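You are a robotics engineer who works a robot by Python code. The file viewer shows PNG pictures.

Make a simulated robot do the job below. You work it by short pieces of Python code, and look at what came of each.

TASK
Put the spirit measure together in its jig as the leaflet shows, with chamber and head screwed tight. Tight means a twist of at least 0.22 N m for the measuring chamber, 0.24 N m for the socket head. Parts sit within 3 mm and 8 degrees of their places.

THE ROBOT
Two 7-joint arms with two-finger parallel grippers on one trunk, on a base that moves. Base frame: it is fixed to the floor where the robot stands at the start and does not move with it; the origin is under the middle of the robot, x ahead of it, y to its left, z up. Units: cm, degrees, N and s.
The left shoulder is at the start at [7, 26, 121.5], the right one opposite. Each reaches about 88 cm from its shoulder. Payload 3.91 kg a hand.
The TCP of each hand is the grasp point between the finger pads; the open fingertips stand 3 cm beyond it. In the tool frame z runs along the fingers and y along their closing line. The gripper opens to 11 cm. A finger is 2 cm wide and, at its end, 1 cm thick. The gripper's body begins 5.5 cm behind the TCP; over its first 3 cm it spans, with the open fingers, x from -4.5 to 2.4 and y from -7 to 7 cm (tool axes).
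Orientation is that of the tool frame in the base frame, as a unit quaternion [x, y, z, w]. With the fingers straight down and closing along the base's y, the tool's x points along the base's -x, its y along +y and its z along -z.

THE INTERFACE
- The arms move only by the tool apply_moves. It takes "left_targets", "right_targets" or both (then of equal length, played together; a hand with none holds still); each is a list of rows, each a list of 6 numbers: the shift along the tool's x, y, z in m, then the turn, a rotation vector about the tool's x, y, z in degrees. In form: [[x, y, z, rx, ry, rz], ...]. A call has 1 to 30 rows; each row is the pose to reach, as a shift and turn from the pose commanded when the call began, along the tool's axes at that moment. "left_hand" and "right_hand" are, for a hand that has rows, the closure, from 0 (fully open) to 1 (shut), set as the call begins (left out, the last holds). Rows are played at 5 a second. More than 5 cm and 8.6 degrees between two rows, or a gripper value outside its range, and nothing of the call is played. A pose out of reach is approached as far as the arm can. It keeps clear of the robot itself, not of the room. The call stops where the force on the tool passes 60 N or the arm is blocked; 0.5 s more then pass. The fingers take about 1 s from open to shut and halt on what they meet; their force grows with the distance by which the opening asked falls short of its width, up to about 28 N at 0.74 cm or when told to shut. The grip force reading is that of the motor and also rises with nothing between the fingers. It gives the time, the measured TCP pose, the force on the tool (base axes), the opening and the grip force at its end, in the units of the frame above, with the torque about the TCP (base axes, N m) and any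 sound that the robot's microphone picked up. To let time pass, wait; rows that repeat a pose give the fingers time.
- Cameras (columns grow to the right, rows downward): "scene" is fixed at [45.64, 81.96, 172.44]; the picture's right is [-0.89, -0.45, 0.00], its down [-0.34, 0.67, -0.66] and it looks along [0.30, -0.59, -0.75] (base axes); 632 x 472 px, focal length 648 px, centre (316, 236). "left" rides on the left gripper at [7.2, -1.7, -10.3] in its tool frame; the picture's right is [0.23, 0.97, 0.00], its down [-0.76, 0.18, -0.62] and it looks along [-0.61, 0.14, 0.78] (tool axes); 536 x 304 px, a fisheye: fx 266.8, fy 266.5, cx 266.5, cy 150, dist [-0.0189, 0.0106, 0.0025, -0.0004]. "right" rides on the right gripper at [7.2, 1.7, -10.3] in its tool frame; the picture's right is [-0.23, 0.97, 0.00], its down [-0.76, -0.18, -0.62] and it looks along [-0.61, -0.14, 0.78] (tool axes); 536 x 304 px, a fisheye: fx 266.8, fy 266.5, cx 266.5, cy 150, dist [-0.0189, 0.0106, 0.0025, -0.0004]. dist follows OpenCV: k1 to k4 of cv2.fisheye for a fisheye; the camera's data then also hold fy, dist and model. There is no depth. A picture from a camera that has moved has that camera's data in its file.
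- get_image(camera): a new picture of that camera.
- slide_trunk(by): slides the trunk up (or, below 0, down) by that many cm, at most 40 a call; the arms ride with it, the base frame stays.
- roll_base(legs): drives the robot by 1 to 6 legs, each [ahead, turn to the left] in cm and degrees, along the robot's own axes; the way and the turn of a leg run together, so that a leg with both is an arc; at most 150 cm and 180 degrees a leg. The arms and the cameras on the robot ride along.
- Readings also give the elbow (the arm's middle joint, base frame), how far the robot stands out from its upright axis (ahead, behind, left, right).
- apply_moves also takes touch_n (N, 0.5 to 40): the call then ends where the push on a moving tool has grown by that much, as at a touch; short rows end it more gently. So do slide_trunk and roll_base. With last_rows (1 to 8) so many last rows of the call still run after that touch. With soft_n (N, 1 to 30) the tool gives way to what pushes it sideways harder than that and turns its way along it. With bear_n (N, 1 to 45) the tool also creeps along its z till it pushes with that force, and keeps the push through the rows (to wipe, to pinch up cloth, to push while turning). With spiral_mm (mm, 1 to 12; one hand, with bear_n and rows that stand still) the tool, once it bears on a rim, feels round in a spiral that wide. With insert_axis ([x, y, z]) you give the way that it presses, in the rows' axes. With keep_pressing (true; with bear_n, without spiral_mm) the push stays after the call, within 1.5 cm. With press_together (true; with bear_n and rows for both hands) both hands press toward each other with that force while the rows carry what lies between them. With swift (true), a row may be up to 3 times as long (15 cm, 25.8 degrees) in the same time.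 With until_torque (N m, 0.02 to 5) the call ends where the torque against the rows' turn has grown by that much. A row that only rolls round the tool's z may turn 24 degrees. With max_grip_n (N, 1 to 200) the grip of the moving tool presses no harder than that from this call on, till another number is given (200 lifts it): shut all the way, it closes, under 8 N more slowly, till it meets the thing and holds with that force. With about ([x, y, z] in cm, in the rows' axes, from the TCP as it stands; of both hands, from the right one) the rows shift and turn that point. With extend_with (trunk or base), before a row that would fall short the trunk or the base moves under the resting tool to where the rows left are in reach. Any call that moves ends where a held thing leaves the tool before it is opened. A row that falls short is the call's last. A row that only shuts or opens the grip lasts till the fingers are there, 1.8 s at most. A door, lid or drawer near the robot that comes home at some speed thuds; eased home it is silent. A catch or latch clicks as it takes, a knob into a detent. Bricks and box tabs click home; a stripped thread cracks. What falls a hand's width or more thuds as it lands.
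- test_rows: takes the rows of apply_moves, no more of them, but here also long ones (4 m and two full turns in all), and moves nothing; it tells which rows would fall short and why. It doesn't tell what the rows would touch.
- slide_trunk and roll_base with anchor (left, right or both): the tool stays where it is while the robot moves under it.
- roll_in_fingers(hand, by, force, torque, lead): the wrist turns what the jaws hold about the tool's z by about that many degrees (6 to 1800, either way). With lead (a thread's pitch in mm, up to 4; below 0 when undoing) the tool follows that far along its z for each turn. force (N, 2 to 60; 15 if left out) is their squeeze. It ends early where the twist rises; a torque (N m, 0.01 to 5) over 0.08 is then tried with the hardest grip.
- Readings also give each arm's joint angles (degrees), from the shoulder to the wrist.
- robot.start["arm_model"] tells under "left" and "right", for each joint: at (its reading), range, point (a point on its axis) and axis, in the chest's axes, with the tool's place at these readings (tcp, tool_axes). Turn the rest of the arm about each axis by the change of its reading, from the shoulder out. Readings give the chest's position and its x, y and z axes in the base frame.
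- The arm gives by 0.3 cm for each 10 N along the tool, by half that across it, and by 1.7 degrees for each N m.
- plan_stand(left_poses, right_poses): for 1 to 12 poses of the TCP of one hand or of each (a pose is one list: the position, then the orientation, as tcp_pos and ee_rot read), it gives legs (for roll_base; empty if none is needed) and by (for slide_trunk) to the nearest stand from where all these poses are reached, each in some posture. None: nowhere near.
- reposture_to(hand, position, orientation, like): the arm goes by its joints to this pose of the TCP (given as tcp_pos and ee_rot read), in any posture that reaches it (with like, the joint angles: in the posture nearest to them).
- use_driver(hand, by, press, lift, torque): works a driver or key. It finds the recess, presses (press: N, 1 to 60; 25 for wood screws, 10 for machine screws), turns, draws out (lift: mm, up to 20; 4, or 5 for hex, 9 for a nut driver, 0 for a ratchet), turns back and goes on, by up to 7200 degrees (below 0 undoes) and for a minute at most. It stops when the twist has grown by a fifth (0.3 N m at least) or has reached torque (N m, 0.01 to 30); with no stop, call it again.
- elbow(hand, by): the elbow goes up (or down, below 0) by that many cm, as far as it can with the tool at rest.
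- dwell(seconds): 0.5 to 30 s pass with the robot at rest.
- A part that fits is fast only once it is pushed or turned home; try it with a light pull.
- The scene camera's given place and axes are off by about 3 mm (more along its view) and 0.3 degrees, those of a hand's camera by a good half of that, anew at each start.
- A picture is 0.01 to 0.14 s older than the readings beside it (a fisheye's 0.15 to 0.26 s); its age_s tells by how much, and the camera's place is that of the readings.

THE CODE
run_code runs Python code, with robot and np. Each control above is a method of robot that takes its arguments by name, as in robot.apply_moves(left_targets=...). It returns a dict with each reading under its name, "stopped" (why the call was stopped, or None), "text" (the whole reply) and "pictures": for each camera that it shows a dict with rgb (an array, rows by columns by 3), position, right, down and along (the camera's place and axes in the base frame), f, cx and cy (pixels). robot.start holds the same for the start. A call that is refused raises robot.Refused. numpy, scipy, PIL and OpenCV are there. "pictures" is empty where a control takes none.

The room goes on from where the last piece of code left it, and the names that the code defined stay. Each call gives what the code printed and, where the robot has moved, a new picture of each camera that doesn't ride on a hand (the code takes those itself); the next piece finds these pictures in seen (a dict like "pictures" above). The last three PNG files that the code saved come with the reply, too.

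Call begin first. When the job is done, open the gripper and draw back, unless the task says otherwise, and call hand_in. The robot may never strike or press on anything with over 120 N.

Request:
begin()

```text
The code runs in /workdir/runs/start0.
clock: 0.0
left_tcp_pos: [35.19, 45.23, 116.33]
left_ee_rot: [0.0, 1.0, 0.0, -0.001]
left_ft_force: [-0.3, -0.1, 0.5]
left_moment: [0.03, 0.03, 0.02]
left_grip_width: 11.0
left_grip_force: 0.0
left_joint angles: [-4.4, 130.9, 14.5, 126.1, -68.7, 36.5, 140.2]
left_elbow: [11.84, 54.37, 146.68]
right_tcp_pos: [45.45, 4.29, 114.66]
right_ee_rot: [0.0, 1.0, -0.001, 0.0]
right_ft_force: [-0.5, 0.2, -1.2]
right_moment: [0.01, 0.0, 0.02]
right_grip_width: 11.01
right_grip_force: 0.1
right_joint angles: [127.1, -5.7, -102.8, 90.4, -72.6, 36.8, -172.5]
right_elbow: [37.18, -19.3, 143.25]
trunk travel left (down, up): [-72.5, 21.5]
robot x, y, heading: [-0.17, -0.31, -0.1]
stands out: [50.2, 28.4, 62.5, 32.3]
chest position: [-0.02, 0.11, 121.48]
chest axes: [[1.0, 0.0, -0.0001], [0.0, 1.0, -0.0002], [0.0001, 0.0002, 1.0]]
at 0 s; pictures: scene
```

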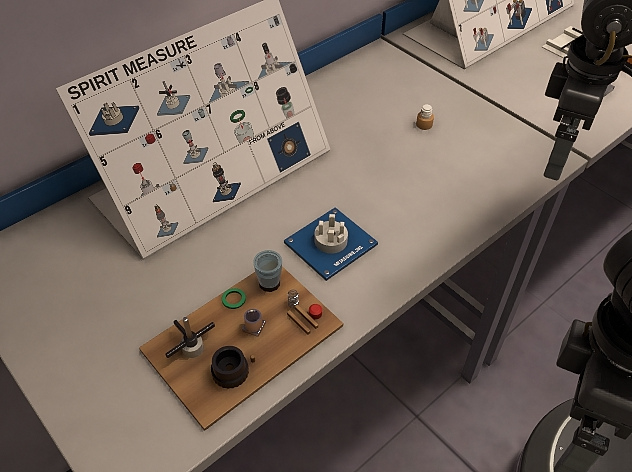

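```python
from PIL import Image
import cv2, json
print(robot.start.keys())
print(robot.start['text'])
print(robot.start['arm_model'])
for c in ['scene','left','right']:
    r=robot.get_image(camera=c)
    p=r['pictures'][c]
    print(c,{k:v for k,v in p.items() if k!='rgb'})
    im=Image.fromarray(p['rgb'])
    im.resize((im.width*2,im.height*2),Image.LANCZOS).save(f'{c}.png')
```

```text
dict_keys(['stopped', 'text', 'clock', 'left_tcp_pos', 'left_ee_rot', 'left_ft_force', 'left_moment', 'left_grip_width', 'left_grip_force', 'left_joint angles', 'left_elbow', 'right_tcp_pos', 'right_ee_rot', 'right_ft_force', 'right_moment', 'right_grip_width', 'right_grip_force', 'right_joint angles', 'right_elbow', 'trunk travel left (down, up)', 'robot x, y, heading', 'stands out', 'chest position', 'chest axes', 'pictures', 'arm_model'])
clock: 0.0
left_tcp_pos: [35.19, 45.23, 116.33]
left_ee_rot: [0.0, 1.0, 0.0, -0.001]
left_ft_force: [-0.3, -0.1, 0.5]
left_moment: [0.03, 0.03, 0.02]
left_grip_width: 11.0
left_grip_force: 0.0
left_joint angles: [-4.4, 130.9, 14.5, 126.1, -68.7, 36.5, 140.2]
left_elbow: [11.84, 54.37, 146.68]
right_tcp_pos: [45.45, 4.29, 114.66]
right_ee_rot: [0.0, 1.0, -0.001, 0.0]
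right_ft_force: [-0.5, 0.2, -1.2]
right_moment: [0.01, 0.0, 0.02]
right_grip_width: 11.01
right_grip_force: 0.1
right_joint angles: [127.1, -5.7, -102.8, 90.4, -72.6, 36.8, -172.5]
right_elbow: [37.18, -19.3, 143.25]
trunk travel left (down, up): [-72.5, 21.5]
robot x, y, heading: [-0.17, -0.31, -0.1]
stands out: [50.2, 28.4, 62.5, 32.3]
chest position: [-0.02, 0.11, 121.48]
chest axes: [[1.0, 0.0, -0.0001], [0.0, 1.0, -0.0002], [0.0001, 0.0002, 1.0]]
{'left': {'at': [-4.42, 130.9, 14.46, 126.08, -68.65, 36.46, 140.23], 'range': [[-66.0, 170.0], [-23.0, 147.0], [-147.0, 147.0], [2.0, 144.0], [-84.0, 84.0], [-115.0, 115.0], [-172.0, 172.0]], 'point': [[6.98, 18.75, 0.01], [6.98, 25.99, 0.01], [7.55, 34.57, 7.43], [11.93, 54.08, 25.07], [31.54, 42.28, 20.13], [35.08, 45.23, 13.9], [35.08, 45.23, 8.4]], 'axis': [[0.0, -1.0, -0.0002], [0.997, 0.0, -0.0769], [-0.0503, -0.7557, -0.6529], [0.1927, 0.6341, -0.7488], [-0.6177, -0.5145, -0.5947], [-0.6399, 0.7684, -0.0001], [-0.0005, -0.0003, 1.0]], 'slides': [False, False, False, False, False, False, False], 'tcp': [35.09, 45.23, -5.1], 'tool_axes': [[-1.0, -0.0004, -0.0005], [-0.0004, 1.0, 0.0003], [0.0005, 0.0003, -1.0]]}, 'right': {'at': [127.09, -5.69, -102.83, 90.36, -72.62, 36.77, -172.45], 'range': [[-66.0, 170.0], [-23.0, 147.0], [-147.0, 147.0], [2.0, 144.0], [-84.0, 84.0], [-115.0, 115.0], [-172.0, 172.0]], 'point': [[6.98, -18.81, 0.0], [6.98, -26.04, 0.0], [15.99, -24.92, 6.82], [37.19, -19.29, 21.99], [40.86, 3.54, 18.3], [45.46, 4.15, 12.09], [45.46, 4.16, 6.59]], 'axis': [[0.0, -1.0, -0.0002], [0.6032, 0.0002, -0.7976], [0.7937, 0.099, 0.6002], [-0.6057, 0.2207, 0.7645], [0.794, 0.1051, 0.5988], [-0.1315, 0.9913, 0.0004], [0.0001, 0.0004, -1.0]], 'slides': [False, False, False, False, False, False, False], 'tcp': [45.46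, 4.16, -6.91], 'tool_axes': [[-1.0, -0.0001, -0.0001], [-0.0001, 1.0, 0.0004], [0.0001, 0.0004, -1.0]]}}
scene {'position': array([ 45.64,  81.96, 172.44]), 'right': array([-0.8927, -0.4507,  0.    ]), 'down': array([-0.3389,  0.6713, -0.6592]), 'along': array([ 0.2971, -0.5884, -0.752 ]), 'f': 648.4, 'cx': 316.0, 'cy': 236.0, 'age_s': 0.083}
left {'position': array([ 27.76,  43.61, 126.57]), 'right': array([-2.267e-01,  9.740e-01,  4.000e-04]), 'down': array([0.762 , 0.1771, 0.6229]), 'along': array([ 0.6066,  0.1415, -0.7823]), 'f': 266.8, 'cx': 266.5, 'cy': 150.0, 'fy': 266.5, 'dist': array([-0.0189,  0.0106,  0.0025, -0.0004]), 'model': 'fisheye', 'age_s': 0.192}
right {'position': array([ 38.07,   5.86, 125.03]), 'right': array([ 2.264e-01,  9.741e-01, -5.000e-04]), 'down': array([ 0.7612, -0.1766,  0.624 ]), 'along': array([ 0.6077, -0.1417, -0.7815]), 'f': 266.8, 'cx': 266.5, 'cy': 150.0, 'fy': 266.5, 'dist': array([-0.0189,  0.0106,  0.0025, -0.0004]), 'model': 'fisheye', 'age_s': 0.181}
at 0 s; pictures: scene.png, left.png, right.png
```

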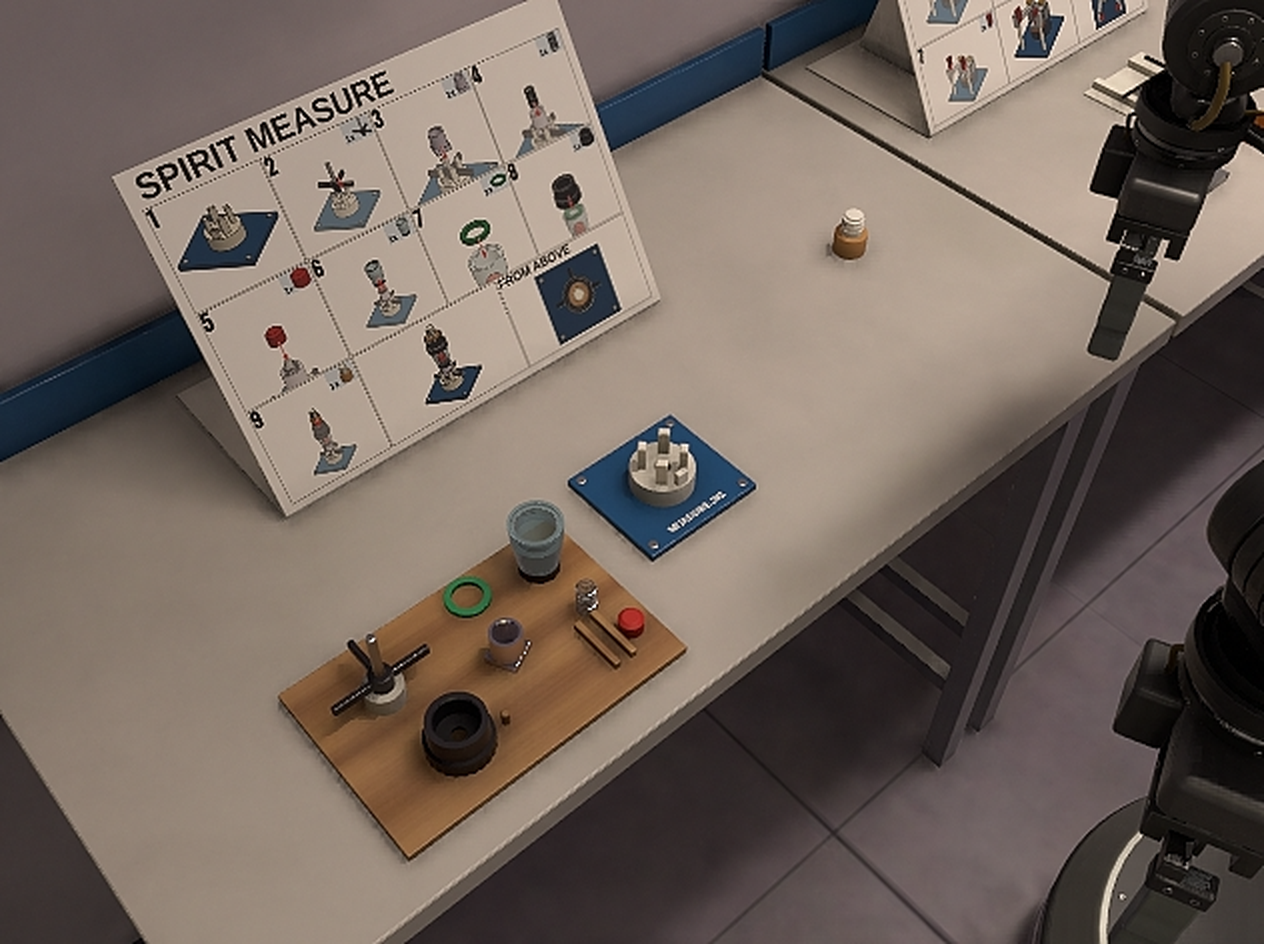

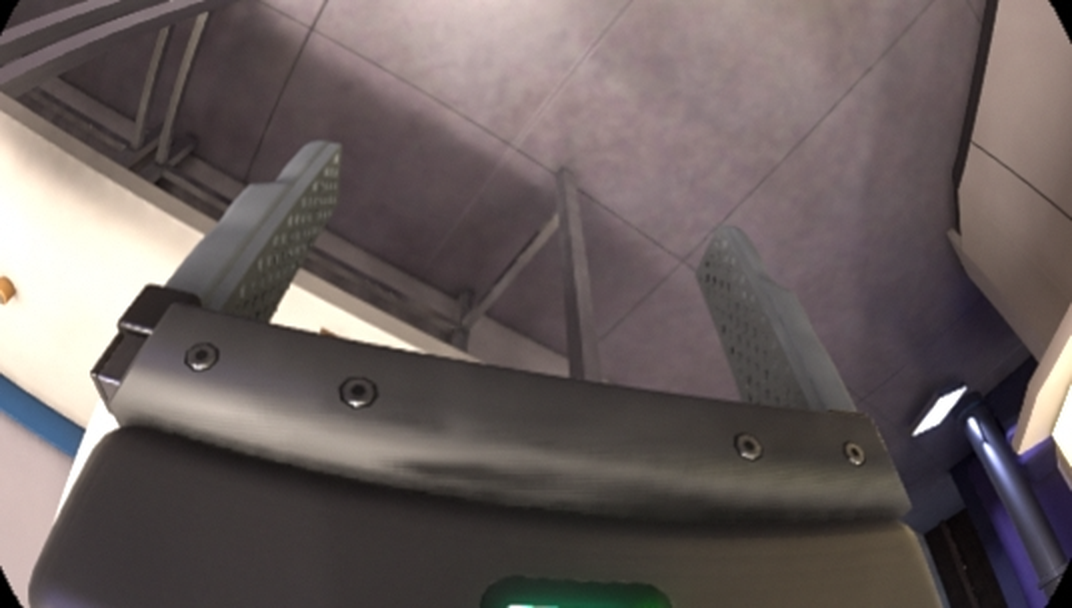

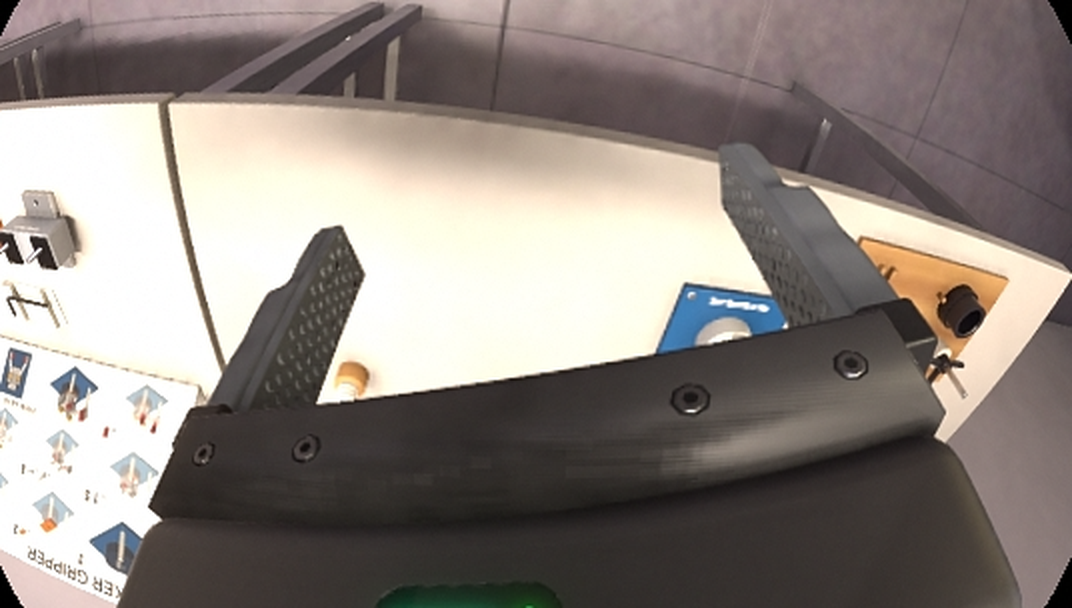

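```python
from scipy.spatial.transform import Rotation as Rot
import time
def pic(c):
    return robot.get_image(camera=c)['pictures'][c]
def ray(p,u,v):
    if p.get('model')=='fisheye':
        K=np.array([[p['f'],0,p['cx']],[0,p['fy'],p['cy']],[0,0,1.]])
        xd=(u-p['cx'])/p['f']; yd=(v-p['cy'])/p['fy']
        td=np.hypot(xd,yd); k=p['dist']; t=td
        for i in range(20):
            f=t*(1+k[0]*t**2+k[1]*t**4+k[2]*t**6+k[3]*t**8)-td
            df=1+3*k[0]*t**2+5*k[1]*t**4+7*k[2]*t**6+9*k[3]*t**8
            t-=f/df
        s=np.sin(t)/td if td>1e-9 else 1
        d=xd*s*p['right']+yd*s*p['down']+np.cos(t)*p['along']
    else:
        d=(u-p['cx'])/p['f']*p['right']+(v-p['cy'])/p['f']*p['down']+p['along']
    return np.array(p['position'],float),d/np.linalg.norm(d)
def proj(p,P):
    P=np.asarray(P,float)-p['position']
    x=P@p['right'];y=P@p['down'];z=P@p['along']
    if p.get('model')=='fisheye':
        r=np.hypot(x,y);t=np.arctan2(r,z);k=p['dist']
        td=t*(1+k[0]*t**2+k[1]*t**4+k[2]*t**6+k[3]*t**8)
        return np.stack([p['cx']+p['f']*td*x/r,p['cy']+p['fy']*td*y/r],-1)
    return np.stack([p['cx']+p['f']*x/z,p['cy']+p['f']*y/z],-1)
def onz(p,u,v,z):
    o,d=ray(p,u,v); return o+d*(z-o[2])/d[2]
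def tri(obs):
    A=np.zeros((3,3));b=np.zeros(3);rs=[]
    for p,u,v in obs:
        o,d=ray(p,u,v);M=np.eye(3)-np.outer(d,d);A+=M;b+=M@o;rs.append((o,M))
    P=np.linalg.solve(A,b)
    return P,[round(float(np.linalg.norm(M@(P-o))),2) for o,M in rs]
def crop(p,box,s,name,grid=False):
    rgb=p['rgb'] if isinstance(p,dict) else p
    im=Image.fromarray(rgb).crop(box); im=im.resize((im.width*s,im.height*s),Image.BICUBIC)
    if grid:
        from PIL import ImageDraw
        d=ImageDraw.Draw(im)
        st=grid if grid is not True else 10
        for x in range((box[0]//st+1)*st,box[2],st):
            X=(x-box[0]+.5)*s; d.line([X,0,X,6],fill=(255,255,0)); d.text((X+2,6),str(x),fill=(255,255,0))
        for y in range((box[1]//st+1)*st,box[3],st):
            Y=(y-box[1]+.5)*s; d.line([0,Y,6,Y],fill=(255,255,0)); d.text((8,Y-5),str(y),fill=(255,255,0))
    if name: im.save(name)
    return im
S0=pic('scene'); R0=pic('right'); L0=pic('left')
ims=[pic('scene')['rgb'].astype(float) for i in range(6)]
avg=np.mean(ims,0).astype(np.uint8)
print(np.std(ims,0).mean())
crop(avg,(50,0,340,265),4,'a.png')
crop(avg,(130,195,390,440),5,'b.png',True)
print(tri([(S0,424.5,121),(R0,176,187)]))
print(tri([(S0,377.5,243),(R0,342,141.5)]))
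print(tri([(S0,342.5,324.5),(R0,431,118.5)]))
print(tri([(S0,205,428),(R0,503.5,138.5)]))
```

```text
0.6613304903752818
(array([ 73.31463447, -22.60726968,  87.25977412]), [0.3, 0.3])
(array([68.62766877, 12.63299294, 87.74094085]), [0.34, 0.34])
(array([66.76770893, 30.58826865, 88.14320188]), [0.35, 0.35])
(array([76.27889863, 54.41427304, 88.38723645]), [0.38, 0.38])
at 0 s; pictures: a.png, b.png
```

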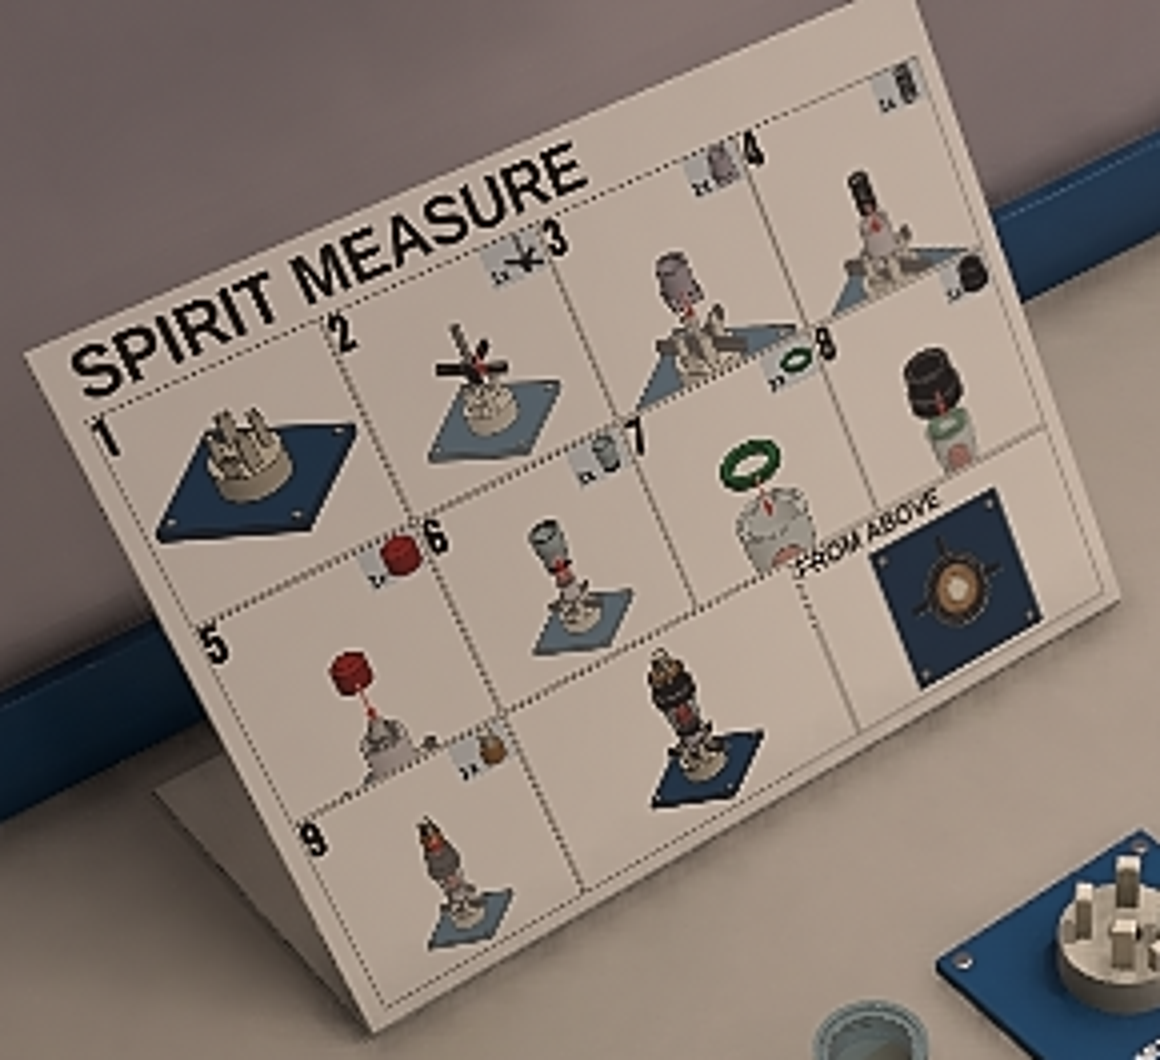

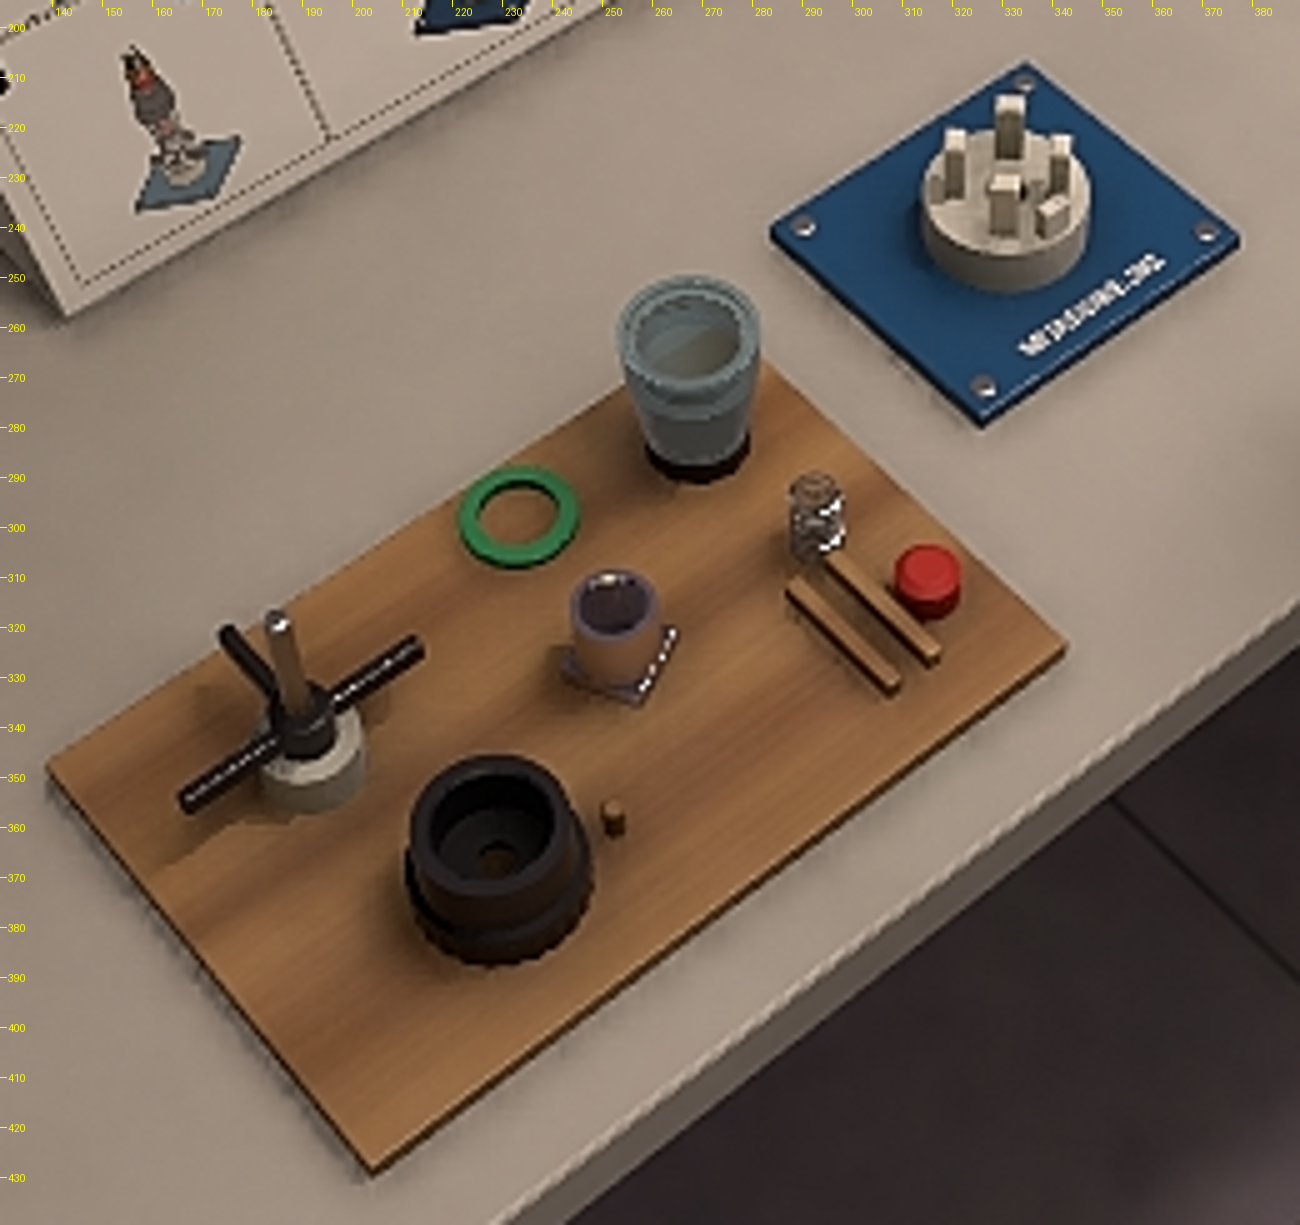

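```python
zt=87
pts={'edge1':(205,462,zt),'edge2':(586,161,zt),'edge3':(390,314,zt),'tl':(70,470,zt),'tl2':(0,357,zt),
'leafL':(143,258,zt),'leafR':(330,150,zt),
'jig':(330.5,236,90),'jigA':(283.5,241,87.7),'jigB':(334.5,207,87.7),'jigC':(377.5,242,87.7),'jigD':(326,279,87.7),
'bA':(139,348,88),'bB':(342.5,324,88),'bC':(204,428,88),
'chamber':(268.5,283,88),'ring':(233,298,88.3),'barrel':(253,327,88),'spring':(293,303,88),'red':(315,313,88.5),'head':(229,374,88),'stem':(192,350,88),'peg':(252,359,88),'cork':(424.5,123,87)}
for k,(u,v,z) in pts.items(): print(k,onz(S0,u,v,z).round(1))
```

```text
edge1 [74.5 57.8 87. ]
edge2 [ 41.2 -26.   87. ]
edge3 [61.5 24.5 87. ]
tl [90.  66.8 87. ]
tl2 [111.   58.2  87. ]
leafL [103.4  32.8  87. ]
leafR [87.1 -6.4 87. ]
jig [76.  16.4 90. ]
jigA [83.6 19.2 87.7]
jigB [79.3  7.9 87.7]
jigC [69.  12.1 87.7]
jigD [73.4 23.3 87.7]
bA [92.7 47.9 88. ]
bB [67.2 30.2 88. ]
bC [76.9 54.2 88. ]
chamber [81.3 28.5 88. ]
ring [84.8 33.8 88.3]
barrel [79.3 36.9 88. ]
spring [75.9 30.2 88. ]
red [71.7 30.6 88.5]
head [78.3 45.5 88. ]
stem [85.4 44.6 88. ]
peg [76.5 41.9 88. ]
cork [ 73.4 -22.7  87. ]
at 0 s; pictures: none, as the robot has not moved
```

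```python
for uv in [(494,5),(478,92),(476,118),(512,175),(462,265),(282,85),(420,20)]:
    print(uv,onz(L0,*uv,0).round(0))
for uv in [(520,455),(545,420),(575,402),(468,381)]:
    print('scene',uv,onz(S0,*uv,25).round(0),onz(S0,*uv,0).round(0))

ST=dict(robot.start)
def upd(r):
    global ST
    for k,v in r.items():
        if k!='pictures': ST[k]=v
    return r
def pose(h):
    return np.array(ST[h+'_tcp_pos'],float),Rot.from_quat(ST[h+'_ee_rot'])
r=robot.get_image(camera='left'); print(r['text']); print(r.keys())
```

```text
(494, 5) [ -7. 169.   0.]
(478, 92) [ 47. 190.   0.]
(476, 118) [ 65. 203.   0.]
(512, 175) [102. 310.   0.]
(462, 265) [279. 412.   0.]
(282, 85) [82. 65.  0.]
(420, 20) [ 25. 124.   0.]
scene (520, 455) [31.  6. 25.] [28. -7.  0.]
scene (545, 420) [28. -6. 25.] [ 25. -20.   0.]
scene (575, 402) [ 22. -14.  25.] [ 18. -30.   0.]
scene (468, 381) [48. -7. 25.] [ 48. -22.   0.]
taken
dict_keys(['stopped', 'text', 'taken', 'pictures'])
at 0 s; pictures: none, as the robot has not moved
```

```python
TH=np.radians(-21.7)
Nv=np.array([np.cos(TH),np.sin(TH),0]);Lv=np.array([-np.sin(TH),np.cos(TH),0]);Zv=np.array([0,0,1.])
def T2B(n,l,z): return n*Nv+l*Lv+z*Zv
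def B2T(P): P=np.asarray(P); return np.array([P@Nv,P@Lv,P[2]])
g=T2B(14,43,0)[:2]-np.array([-0.17,-0.31])
a=np.degrees(np.arctan2(g[1],g[0]))
print(a,np.linalg.norm(g))
r=upd(robot.roll_base(legs=[[0,a+0.1],[float(np.linalg.norm(g)),0],[0,-21.7-a]]))
print(r['text'])
```

```text
50.350494593764246 45.568790209262815
clock: 8.3
left_tcp_pos: [78.12, 65.02, 116.4]
left_ee_rot: [0.183, 0.983, -0.001, 0.0]
left_ft_force: [-0.4, 0.4, 0.7]
left_moment: [-0.01, -0.01, 0.01]
left_grip_width: 11.0
left_grip_force: 0.1
left_joint angles: [-4.5, 130.9, 14.5, 126.0, -68.6, 36.5, 140.2]
left_elbow: [59.75, 81.21, 146.49]
right_tcp_pos: [72.92, 23.03, 114.56]
right_ee_rot: [0.183, 0.983, 0.0, 0.0]
right_ft_force: [-0.2, 0.0, 0.0]
right_moment: [-0.01, 0.04, 0.0]
right_grip_width: 11.01
right_grip_force: 0.1
right_joint angles: [127.1, -5.7, -102.9, 90.3, -72.6, 36.8, -172.5]
right_elbow: [56.99, 4.07, 143.45]
trunk travel left (down, up): [-72.5, 21.5]
robot x, y, heading: [29.33, 35.17, -21.2]
stands out: [50.2, 28.4, 62.6, 32.3]
chest position: [29.15, 35.43, 121.49]
chest axes: [[0.9326, -0.3608, 0.0], [0.3608, 0.9326, -0.0008], [0.0003, 0.0007, 1.0]]
at 8 s; pictures: scene
```

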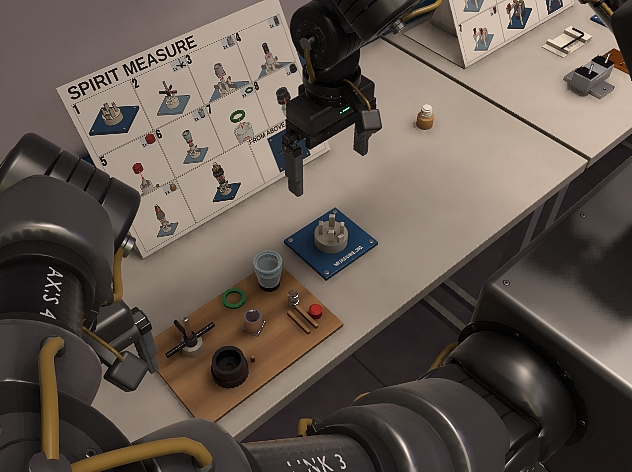

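```python
RT=Rot.from_euler('z',TH)
RD=Rot.from_quat([0,1,0,0])
def ori(yaw=0,pitch=0,roll=0):
    # table frame; roll about tool z
    return Rot.from_euler('z',yaw,degrees=True)*Rot.from_euler('y',-pitch,degrees=True)*RD*Rot.from_euler('z',roll,degrees=True)
def tpose(h):
    p,R=pose(h); return B2T(p),RT.inv()*R
def toT(p):
    q=dict(p)
    for k in ['position','right','down','along']: q[k]=B2T(p[k])
    return q
def tpic(c): return toT(pic(c))
def mkrows(h,wps,step=3.0,astep=6.0,hold=0):
    p0,R0_=tpose(h); rows=[]; pa,Ra=p0,R0_
    for pb,Rb in wps:
        pb=np.array(pb,float); Rb=Ra if Rb is None else Rb
        rv=(Ra.inv()*Rb).as_rotvec()
        n=max(1,int(np.ceil(max(np.linalg.norm(pb-pa)/step,np.degrees(np.linalg.norm(rv))/astep))))
        for i in range(1,n+1):
            p=pa+(pb-pa)*i/n; R=Ra*Rot.from_rotvec(rv*i/n)
            rows.append(list(R0_.inv().apply(p-p0)/100)+list((R0_.inv()*R).as_rotvec(degrees=True)))
        pa,Ra=pb,Rb
    rows+= [rows[-1]]*hold
    return [[float(x) for x in r] for r in rows]
def show(h):
    p,R=tpose(h)
    z=R.apply([0,0,1]);y=R.apply([0,1,0])
    print(h,'tcp',p.round(2),'z',z.round(3),'yaw',round(np.degrees(np.arctan2(-y[0],y[1])),1),'F',B2T(ST[h+'_ft_force']).round(1),'M',B2T(ST[h+'_moment']).round(2),'w',ST[h+'_grip_width'],'gf',ST[h+'_grip_force'],'q',ST[h+'_joint angles'],'stop:',ST['stopped'])
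def test(h,wps):
    rows=mkrows(h,wps,step=10,astep=20)
    r=robot.test_rows(**{h+'_targets':rows}); print(r['text']); return r
def move(h,wps,step=3.0,astep=6.0,hold=0,grip=None,quiet=False,**kw):
    rows=mkrows(h,wps,step,astep,hold)
    if len(rows)>30:
        # split
        if len(wps)>1:
            for w in wps:
                r=move(h,[w],step,astep,hold,grip,True,**kw)
                if r['stopped']: break
        else:
            p0,R0_=tpose(h);pb,Rb=wps[0];Rb=R0_ if Rb is None else Rb
            mid=((p0+np.array(pb))/2,R0_*Rot.from_rotvec((R0_.inv()*Rb).as_rotvec()/2))
            r=move(h,[mid],step,astep,0,grip,True,**kw)
            if not r['stopped']: r=move(h,[(pb,Rb)],step,astep,hold,grip,True,**kw)
        if not quiet: show(h)
        return r
    a={h+'_targets':rows}
    if grip is not None: a[h+'_hand']=grip
    r=upd(robot.apply_moves(**a,**kw))
    if not quiet: show(h)
    return r
S0t=toT(S0)
def onplane(p,u,v,ax,val):
    o,d=ray(p,u,v); return o+d*(val-o[ax])/d[ax]
print(onz(S0t,143,258,87),onz(S0t,330,150,87),onplane(S0t,56,88,1,68.7))
for k,(u,v,z) in pts.items(): print(k,onz(S0t,u,v,z).round(1))
show('left');show('right')
```

```text
[83.96684121 68.73749551 87.        ] [83.32337685 26.28563642 87.        ] [ 98.38244723  68.7        113.98636968]
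edge1 [47.9 81.3 87. ]
edge2 [47.9 -8.9 87. ]
edge3 [48.1 45.5 87. ]
tl [58.9 95.4 87. ]
tl2 [81.6 95.1 87. ]
leafL [84.  68.7 87. ]
leafR [83.3 26.3 87. ]
jig [64.6 43.3 90. ]
jigA [70.6 48.8 87.7]
jigB [70.7 36.7 87.7]
jigC [59.7 36.8 87.7]
jigD [59.6 48.8 87.7]
bA [68.4 78.8 88. ]
bB [51.2 52.9 88. ]
bC [51.4 78.8 88. ]
chamber [65.  56.5 88. ]
ring [66.3 62.7 88.3]
barrel [60.  63.6 88. ]
spring [59.4 56.1 88. ]
red [55.3 55.  88.5]
head [55.9 71.2 88. ]
stem [62.8 73.  88. ]
peg [55.6 67.2 88. ]
cork [76.6  6.  87. ]
left tcp [ 48.54  89.3  116.4 ] z [ 0.    -0.002 -1.   ] yaw 0.6 F [-0.5  0.2  0.7] M [-0.01 -0.01  0.01] w 11.0 gf 0.1 q [-4.5, 130.9, 14.5, 126.0, -68.6, 36.5, 140.2] stop: None
right tcp [ 59.24  48.36 114.56] z [ 0.  0. -1.] yaw 0.6 F [-0.2 -0.1  0. ] M [-0.02  0.03  0.  ] w 11.01 gf 0.1 q [127.1, -5.7, -102.9, 90.3, -72.6, 36.8, -172.5] stop: None
at 8 s; pictures: none, as the robot has not moved
```

```python
from scipy.optimize import least_squares
AM=robot.start['arm_model']
def chestT():
    c=B2T(ST['chest position']); A=np.array(ST['chest axes'])
    hd=ST['robot x, y, heading'][2]
    return c,Rot.from_euler('z',hd-np.degrees(TH),degrees=True).as_matrix()
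def fk(h,q,allp=False,dz=0):
    m=AM[h]; R=np.eye(3); t=np.zeros(3); P=[]
    for i in range(7):
        a=np.array(m['axis'][i]);a=a/np.linalg.norm(a);p=np.array(m['point'][i])
        P.append(R@p+t)
        Ri=Rot.from_rotvec(a*np.radians(q[i]-m['at'][i])).as_matrix()
        t=R@(p-Ri@p)+t; R=R@Ri
    c,C=chestT(); c=c+[0,0,dz]
    pos=C@(R@np.array(m['tcp'])+t)+c; Rt=C@R@np.array(m['tool_axes']).T
    if allp: return pos,Rt,[C@x+c for x in P]
    return pos,Rt
def ik(h,p,R,q0,w=0.002,dz=0):
    rg=np.array(AM[h]['range']);mid=rg.mean(1);half=(rg[:,1]-rg[:,0])/2
    Rm=R.as_matrix()
    def f(q):
        a,B=fk(h,q,dz=dz)
        return np.r_[a-p,Rot.from_matrix(Rm.T@B).as_rotvec(degrees=True)*0.5,w*100*((q-mid)/half)**3]
    s=least_squares(f,np.clip(q0,rg[:,0]+.1,rg[:,1]-.1),bounds=(rg[:,0],rg[:,1]),max_nfev=60)
    e=np.linalg.norm(s.fun[:6]); marg=np.min(np.minimum(s.x-rg[:,0],rg[:,1]-s.x))
    return s.x,e,marg
def iks(h,p,R,n=12,dz=0):
    rg=np.array(AM[h]['range']);rs=np.random.RandomState(0);out=[]
    for i in range(n):
        q,e,m=ik(h,np.array(p,float),R,rg[:,0]+(rg[:,1]-rg[:,0])*rs.uniform(.15,.85,7),dz=dz)
        if e<0.3 and not any(np.abs(q-o[0]).max()<15 for o in out): out.append((q,e,m))
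    for q,e,m in out: print('  ',h,q.round(0),round(e,2),'marg',round(m),'elbow',fk(h,q,True,dz)[2][3].round(0))
    return out
for h in ['left','right']:
    print(fk(h,ST[h+'_joint angles'])[0],tpose(h)[0])
t0=time.time()
for h in ['left','right']:
  for yaw in [0,90,180,-90]:
    print(h,'jig yaw',yaw); iks(h,[64.6,43.3,100],ori(yaw),6)
print(time.time()-t0)
```

```text
[ 48.72118767  89.21133856 116.38778581] [ 48.54290233  89.29681648 116.4       ]
[ 59.44069575  48.24217012 114.57571314] [ 59.2370793   48.35985666 114.56      ]
left jig yaw 0
   left [ 118.   -7. -125.   92.  -51.   27. -172.] 0.0 marg 0 elbow [ 55.  63. 137.]
left jig yaw 90
   left [ 113.   -4. -117.   90.  -61.   23.  -86.] 0.0 marg 19 elbow [ 56.  64. 135.]
left jig yaw 180
   left [ 113.   -4. -116.   90.  -62.   23.    4.] 0.0 marg 19 elbow [ 56.  64. 135.]
left jig yaw -90
   left [ 113.   -4. -116.   90.  -62.   23.   94.] 0.0 marg 19 elbow [ 56.  64. 135.]
right jig yaw 0
   right [ 118.   -4. -125.   94.  -52.   26. -171.] 0.0 marg 1 elbow [ 55.  23. 138.]
right jig yaw 90
   right [ 113.   -2. -116.   92.  -62.   22.   95.] 0.0 marg 21 elbow [ 56.  22. 135.]
right jig yaw 180
   right [ 113.   -2. -117.   92.  -62.   22.    5.] 0.0 marg 21 elbow [ 56.  22. 135.]
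right jig yaw -90
   right [ 114.   -2. -117.   92.  -61.   22.  -85.] 0.0 marg 21 elbow [ 56.  22. 135.]
9.609328985214233
at 8 s; pictures: none, as the robot has not moved
```

```python
CAM={}
for h in ['left','right']:
    p=tpic(h); P,R=tpose(h)
    print(h,R.inv().apply(p['position']-P).round(2),R.inv().apply(p['right']).round(4),R.inv().apply(p['down']).round(4),R.inv().apply(p['along']).round(4))
    CAM[h]=dict(pos=R.inv().apply(p['position']-P),M=np.array([R.inv().apply(p[k]) for k in ['right','down','along']]).T)
    crop(p,(0,0,536,304),2,h+'.png')
def lookpose(h,target,R,dist,uv=(266,85)):
    c=CAM[h]; p=dict(L0); p['position']=np.zeros(3)
    M=R.as_matrix()@c['M']; p['right'],p['down'],p['along']=M.T
    o,d=ray(p,*uv)
    cam=np.array(target)-d*dist
    return cam-R.apply(c['pos']),R
for h,l in [('right',38),('left',57)]:
    for R in [ori(0,40),ori(0,80,180),ori(0,70,180)]:
        P,R=lookpose(h,[91,l,100.5],R,24)
        print(h,P.round(1)); iks(h,P,R,5)
```

```text
left [  7.25  -1.86 -10.13] [2.277e-01 9.738e-01 2.000e-04] [-0.7619  0.1782 -0.6227] [-0.6063  0.1416  0.7824]
right [  7.27   1.6  -10.37] [-2.276e-01  9.738e-01  3.000e-04] [-0.7615 -0.1778 -0.6233] [-0.6068 -0.1423  0.782 ]
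right [ 81.8  38.7 107.7]
   right [  56.   -3.  -39.   90.   25. -106.   14.] 0.0 marg 9 elbow [ 54.  22. 102.]
   right [ 108.    6. -105.   83.  -71.  -20.  167.] 0.0 marg 5 elbow [ 58.  17. 132.]
   right [ 128.   -8. -145.   89.  -36.   -2. -172.] 0.0 marg 0 elbow [ 52.  25. 142.]
right [ 80.1  37.3 104.9]
   right [  86.   18. -100.  105.  -36.  -86.  -44.] 0.0 marg 29 elbow [ 58.   9. 118.]
   right [ 31.  -9. -38. 103.  57. -48. 153.] 0.0 marg 14 elbow [42. 26. 91.]
   right [  62.   12.  -91.   99.   84.  -72. -172.] 0.05 marg 0 elbow [ 55.  13. 104.]
right [ 81.1  37.3 106.7]
   right [ 65.  18. -64. 104. -34. -85. -81.] 0.0 marg 30 elbow [ 55.   9. 107.]
   right [ 39. -14. -36. 100.  72. -60. 137.] 0.0 marg 9 elbow [46. 29. 95.]
left [ 81.6  56.6 107.9]
   left [  52.    1.  -31.   97.   25. -108.    6.] 0.0 marg 7 elbow [ 52.  69. 100.]
   left [ 109.   17. -105.   91.  -68.  -21.  163.] 0.0 marg 9 elbow [ 56.  78. 133.]
left [ 79.9  57.4 105. ]
   left [  92.   27. -121.  111.   18.  -81.  -81.] 0.0 marg 26 elbow [ 56.  85. 121.]
   left [  96.   24. -116.  111.  -25.  -81.  -42.] 0.0 marg 31 elbow [ 56.  83. 124.]
   left [ 27.  -5. -28. 110.  43. -52. 157.] 0.0 marg 15 elbow [40. 65. 89.]
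   left [  88.   27. -121.  110.   40.  -80. -102.] 0.0 marg 26 elbow [ 56.  85. 119.]
left [ 80.8  57.4 106.8]
   left [ 61.  26. -57. 109. -39. -80. -81.] 0.0 marg 35 elbow [ 52.  84. 106.]
   left [ 37.  -7. -31. 107.  66. -67. 140.] 0.0 marg 16 elbow [45. 64. 93.]
at 8 s; pictures: left.png, right.png
```

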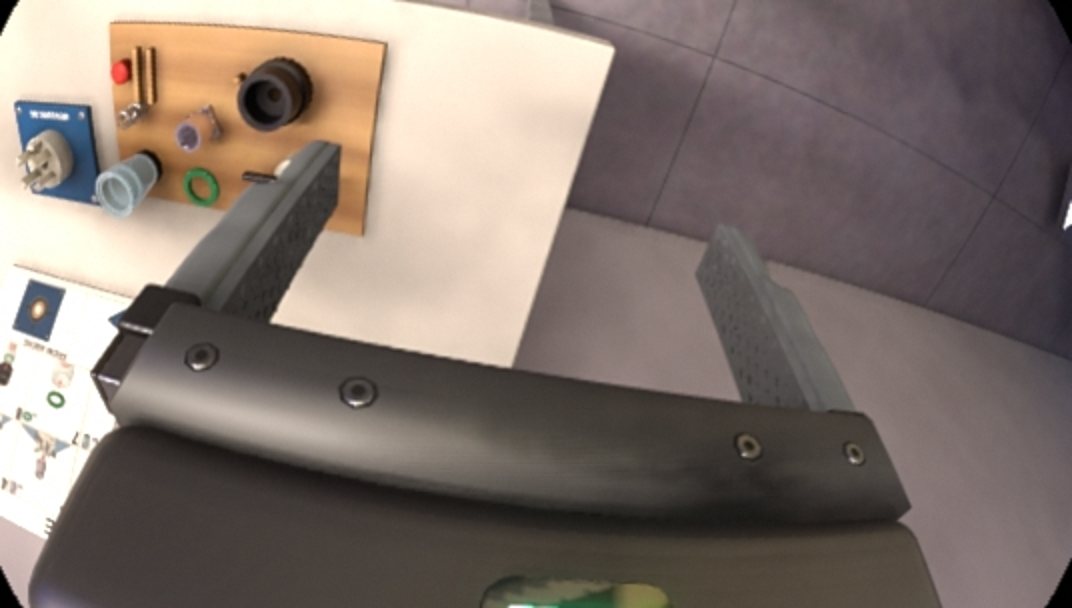

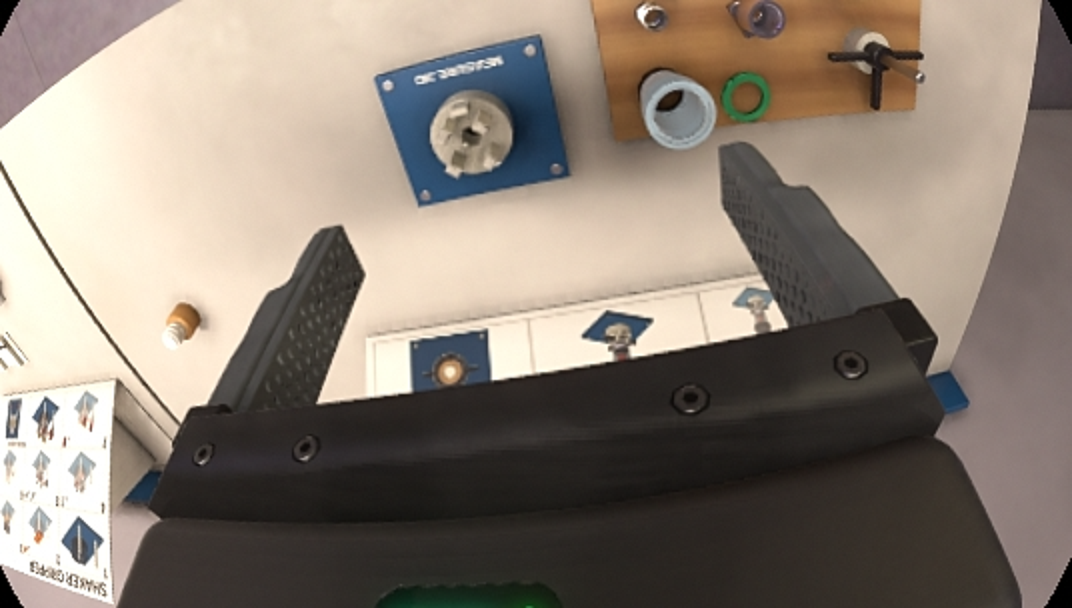

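```python
R1=tpic('right'); L1=tpic('left')
move('right',[([60,40,116],ori(-90)),([62,36,116],ori(-180))],astep=8)
R2=tpic('right')
P,R=tpose('right'); print(R.inv().apply(R2['position']-P).round(2))
crop(R2,(0,0,536,304),2,'right.png')
P,R=lookpose('right',[93,37,104],ori(0,70,180),25); print(P)
test('right',[(P,R)])
```

```text
right tcp [ 62.24  35.84 116.01] z [-0.005  0.003 -1.   ] yaw 179.7 F [-0.3 -0.6 -0.5] M [ 0.01 -0.01 -0.01] w 11.01 gf 0.0 q [131.4, 10.4, -110.7, 100.8, -69.7, 37.8, 0.6] stop: None
[  7.08   1.62 -10.57]
[ 82.34869093  36.17841401 110.8938569 ]
every row is in reach
at 14 s; pictures: scene, right.png
```

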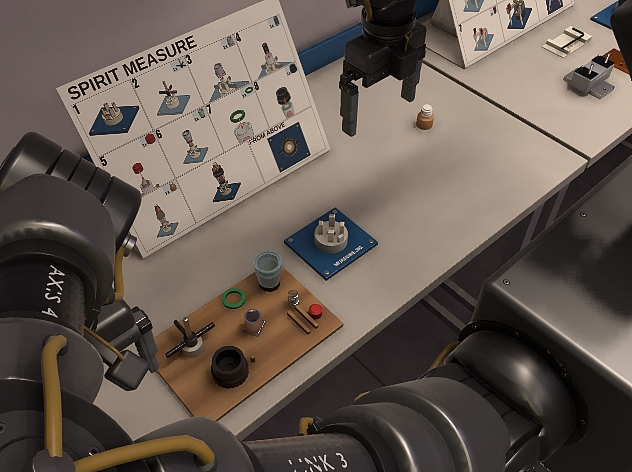

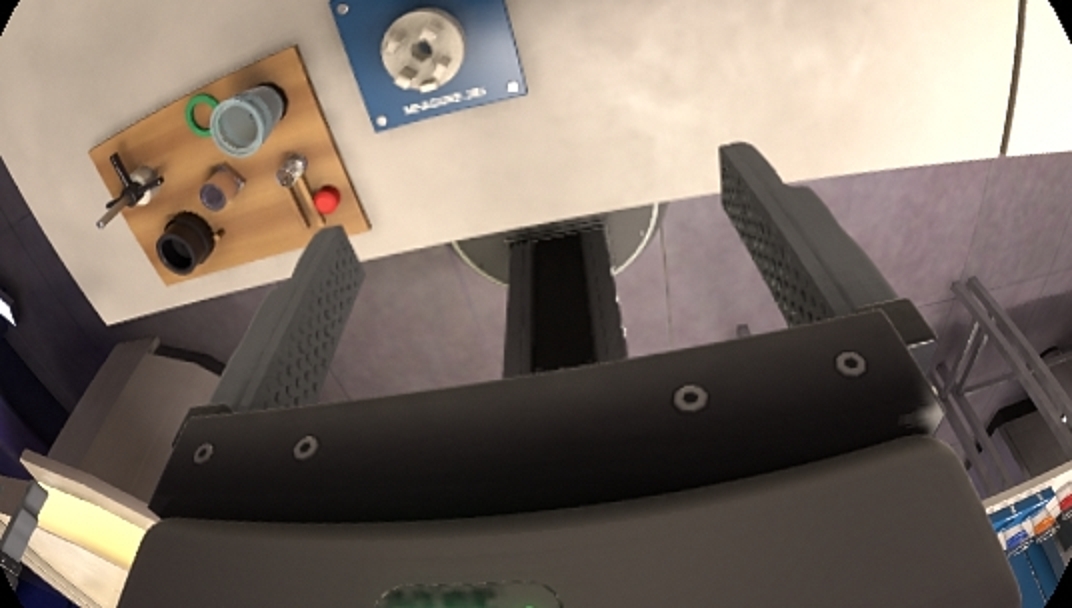

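```python
move('right',[(P,R)])
def camrel(h,p):
    P,R=tpose(h); return R.inv().apply(p['position']-P).round(2)
LO=np.array([83.97,68.7,87.]); LU=np.array([83.3-83.97,26.3-68.7,0]);LU/=np.linalg.norm(LU); LV=np.array([98.4-83.97,0,27.]);LV-=LU*(LV@LU);LV/=np.linalg.norm(LV)
def rect(p,O,U,V,ur,vr,s):
    us=np.arange(ur[0],ur[1],1/s); vs=np.arange(vr[1],vr[0],-1/s)
    G=O+us[None,:,None]*U+vs[:,None,None]*V
    m=proj(p,G.reshape(-1,3)).reshape(len(vs),len(us),2).astype(np.float32)
    return cv2.remap(p['rgb'],m[...,0],m[...,1],cv2.INTER_CUBIC)
def apic(c,n=4):
    ps=[tpic(c) for i in range(n)]
    p=ps[-1]; p['rgb']=np.mean([q['rgb'].astype(float) for q in ps],0).round().astype(np.uint8); return p
p=apic('right'); print(camrel('right',p))
crop(p,(0,0,536,304),2,'right.png')
Image.fromarray(rect(p,LO,LU,LV,(18,44),(6,30),45)).save('a.png')
```

```text
right tcp [ 82.43  36.25 111.01] z [ 0.94   0.004 -0.34 ] yaw -179.7 F [-0.2  0.8  0.5] M [ 0.04  0.05 -0.02] w 11.01 gf 0.1 q [117.3, 3.3, -126.6, 101.1, -60.2, -49.0, 8.7] stop: None
[  7.33   1.75 -10.54]
at 17 s; pictures: scene, right.png, a.png
```

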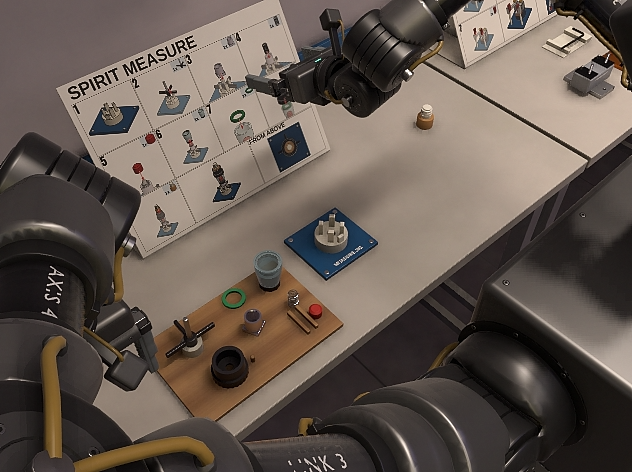

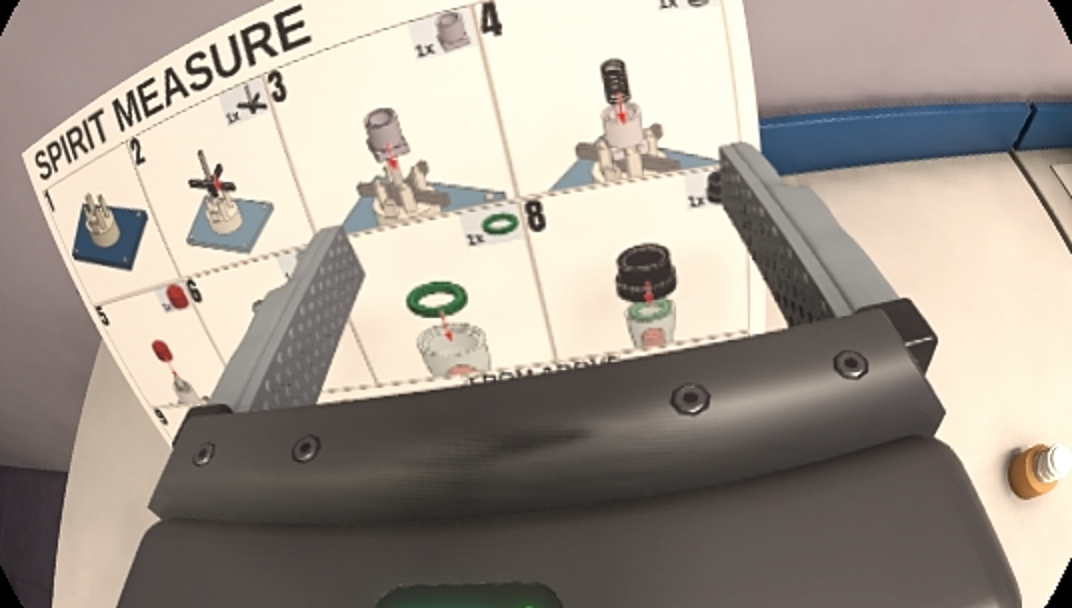

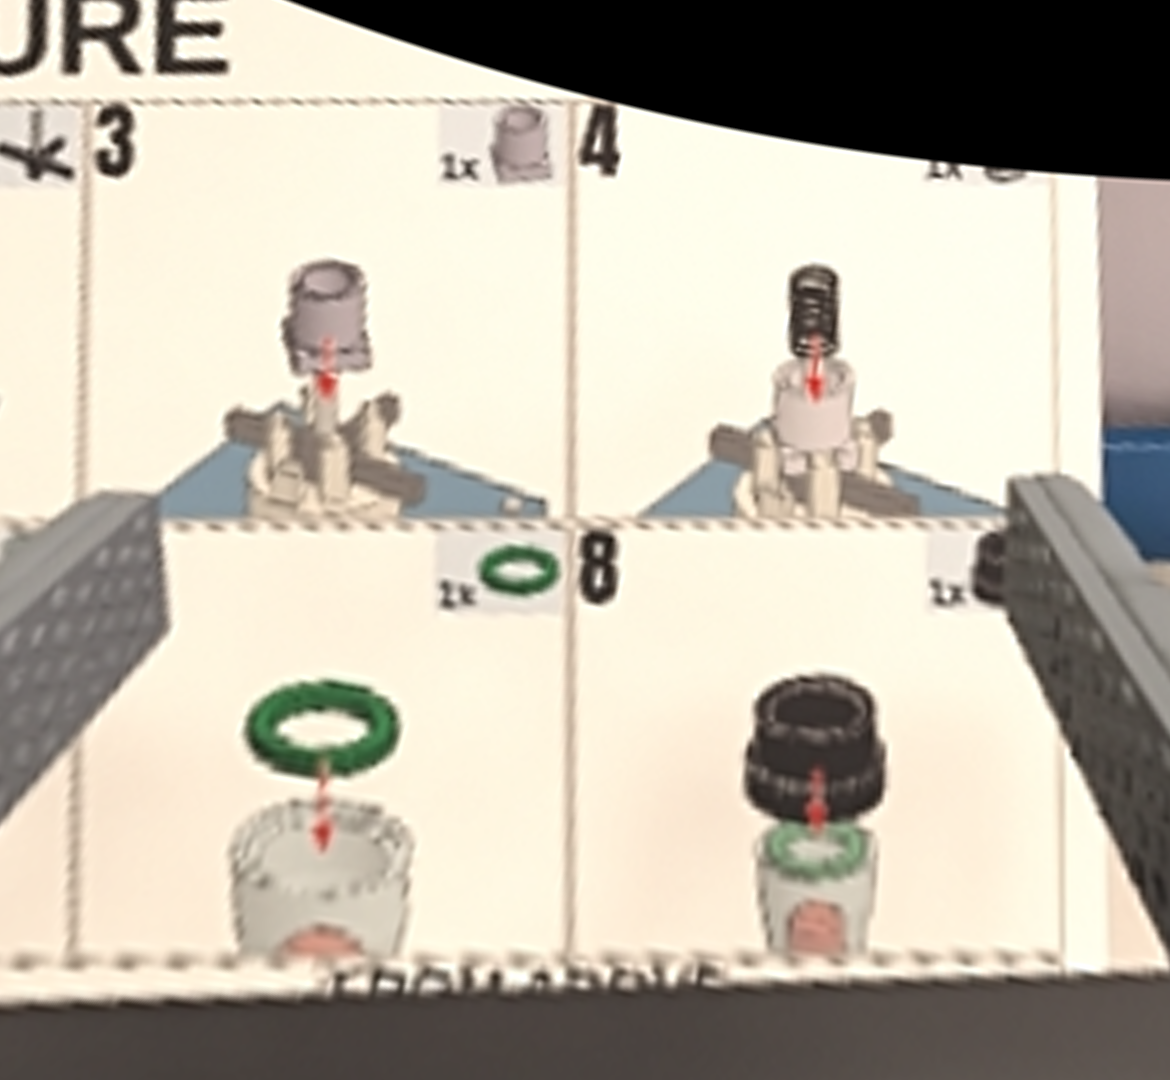

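```python
LF1=p
print(tri([(S0t,251.4,81.6),(LF1,259.3,98.3)]))
print(tri([(S0t,56,88),(LF1,11,76.5)]))
print(tri([(S0t,424.5,109),(LF1,526,230)]))
print(tri([(S0t,330,150),(R1,183,168.5)]))
for nm,a,b in [('jigA',(283.7,240.7),(284.5,87.7)),('jigB',(334.5,207),(209.3,102.6)),('jigC',(377.5,242),(187.3,37.5)),('jigD',(326,278.5),(270,17.5))]:
    print(nm,tri([(S0t,*a),(R1,*b)]))
```

```text
(array([ 91.7460584 ,  37.72910785, 103.95847085]), [0.13, 0.13])
(array([ 97.45946194,  68.96064292, 114.59117358]), [0.02, 0.02])
(array([75.11034714,  8.43339406, 92.98525398]), [0.3, 0.3])
(array([85.69553844, 23.70980319, 83.56822002]), [0.38, 0.38])
jigA (array([69.7395148 , 48.9300214 , 88.28849925]), [0.42, 0.42])
jigB (array([69.22907637, 37.38474281, 89.15096165]), [0.54, 0.54])
jigC (array([58.06635232, 38.02134899, 90.15262235]), [0.43, 0.43])
jigD (array([58.53304495, 49.21185574, 89.08445683]), [0.43, 0.43])
at 17 s; pictures: none, as the robot has not moved
```

```python
LN=np.cross(LU,LV); LO=LO+LN*0.9; print(LN)
def leafpt(u,v): return LO+u*LU+v*LV
def clear(P,R):
    pts_=[P+R.apply(x) for x in [(0,6.5,3),(0,-6.5,3),(-4.5,7,-5.5),(-4.5,-7,-5.5)]]
    return round(min((x-LO)@LN for x in pts_),1), round(min(x[2] for x in pts_)-88,1)
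P,R=lookpose('right',leafpt(30,5),ori(0,60,180),21); print(P,clear(P,R))
test('right',[(P,R)])
P2,R2_=lookpose('right',leafpt(12,5),ori(15,60,180),21); print(P2,clear(P2,R2_))
test('right',[(P,R),(P2,R2_)])
```

```text
[-0.88186008  0.01393505  0.47130522]
[78.10802629 38.24491189 97.25316196] (np.float64(5.6), np.float64(7.8))
every row is in reach
[78.74162255 54.45852742 97.25316196] (np.float64(3.9), np.float64(7.8))
every row is in reach
at 17 s; pictures: scene
```

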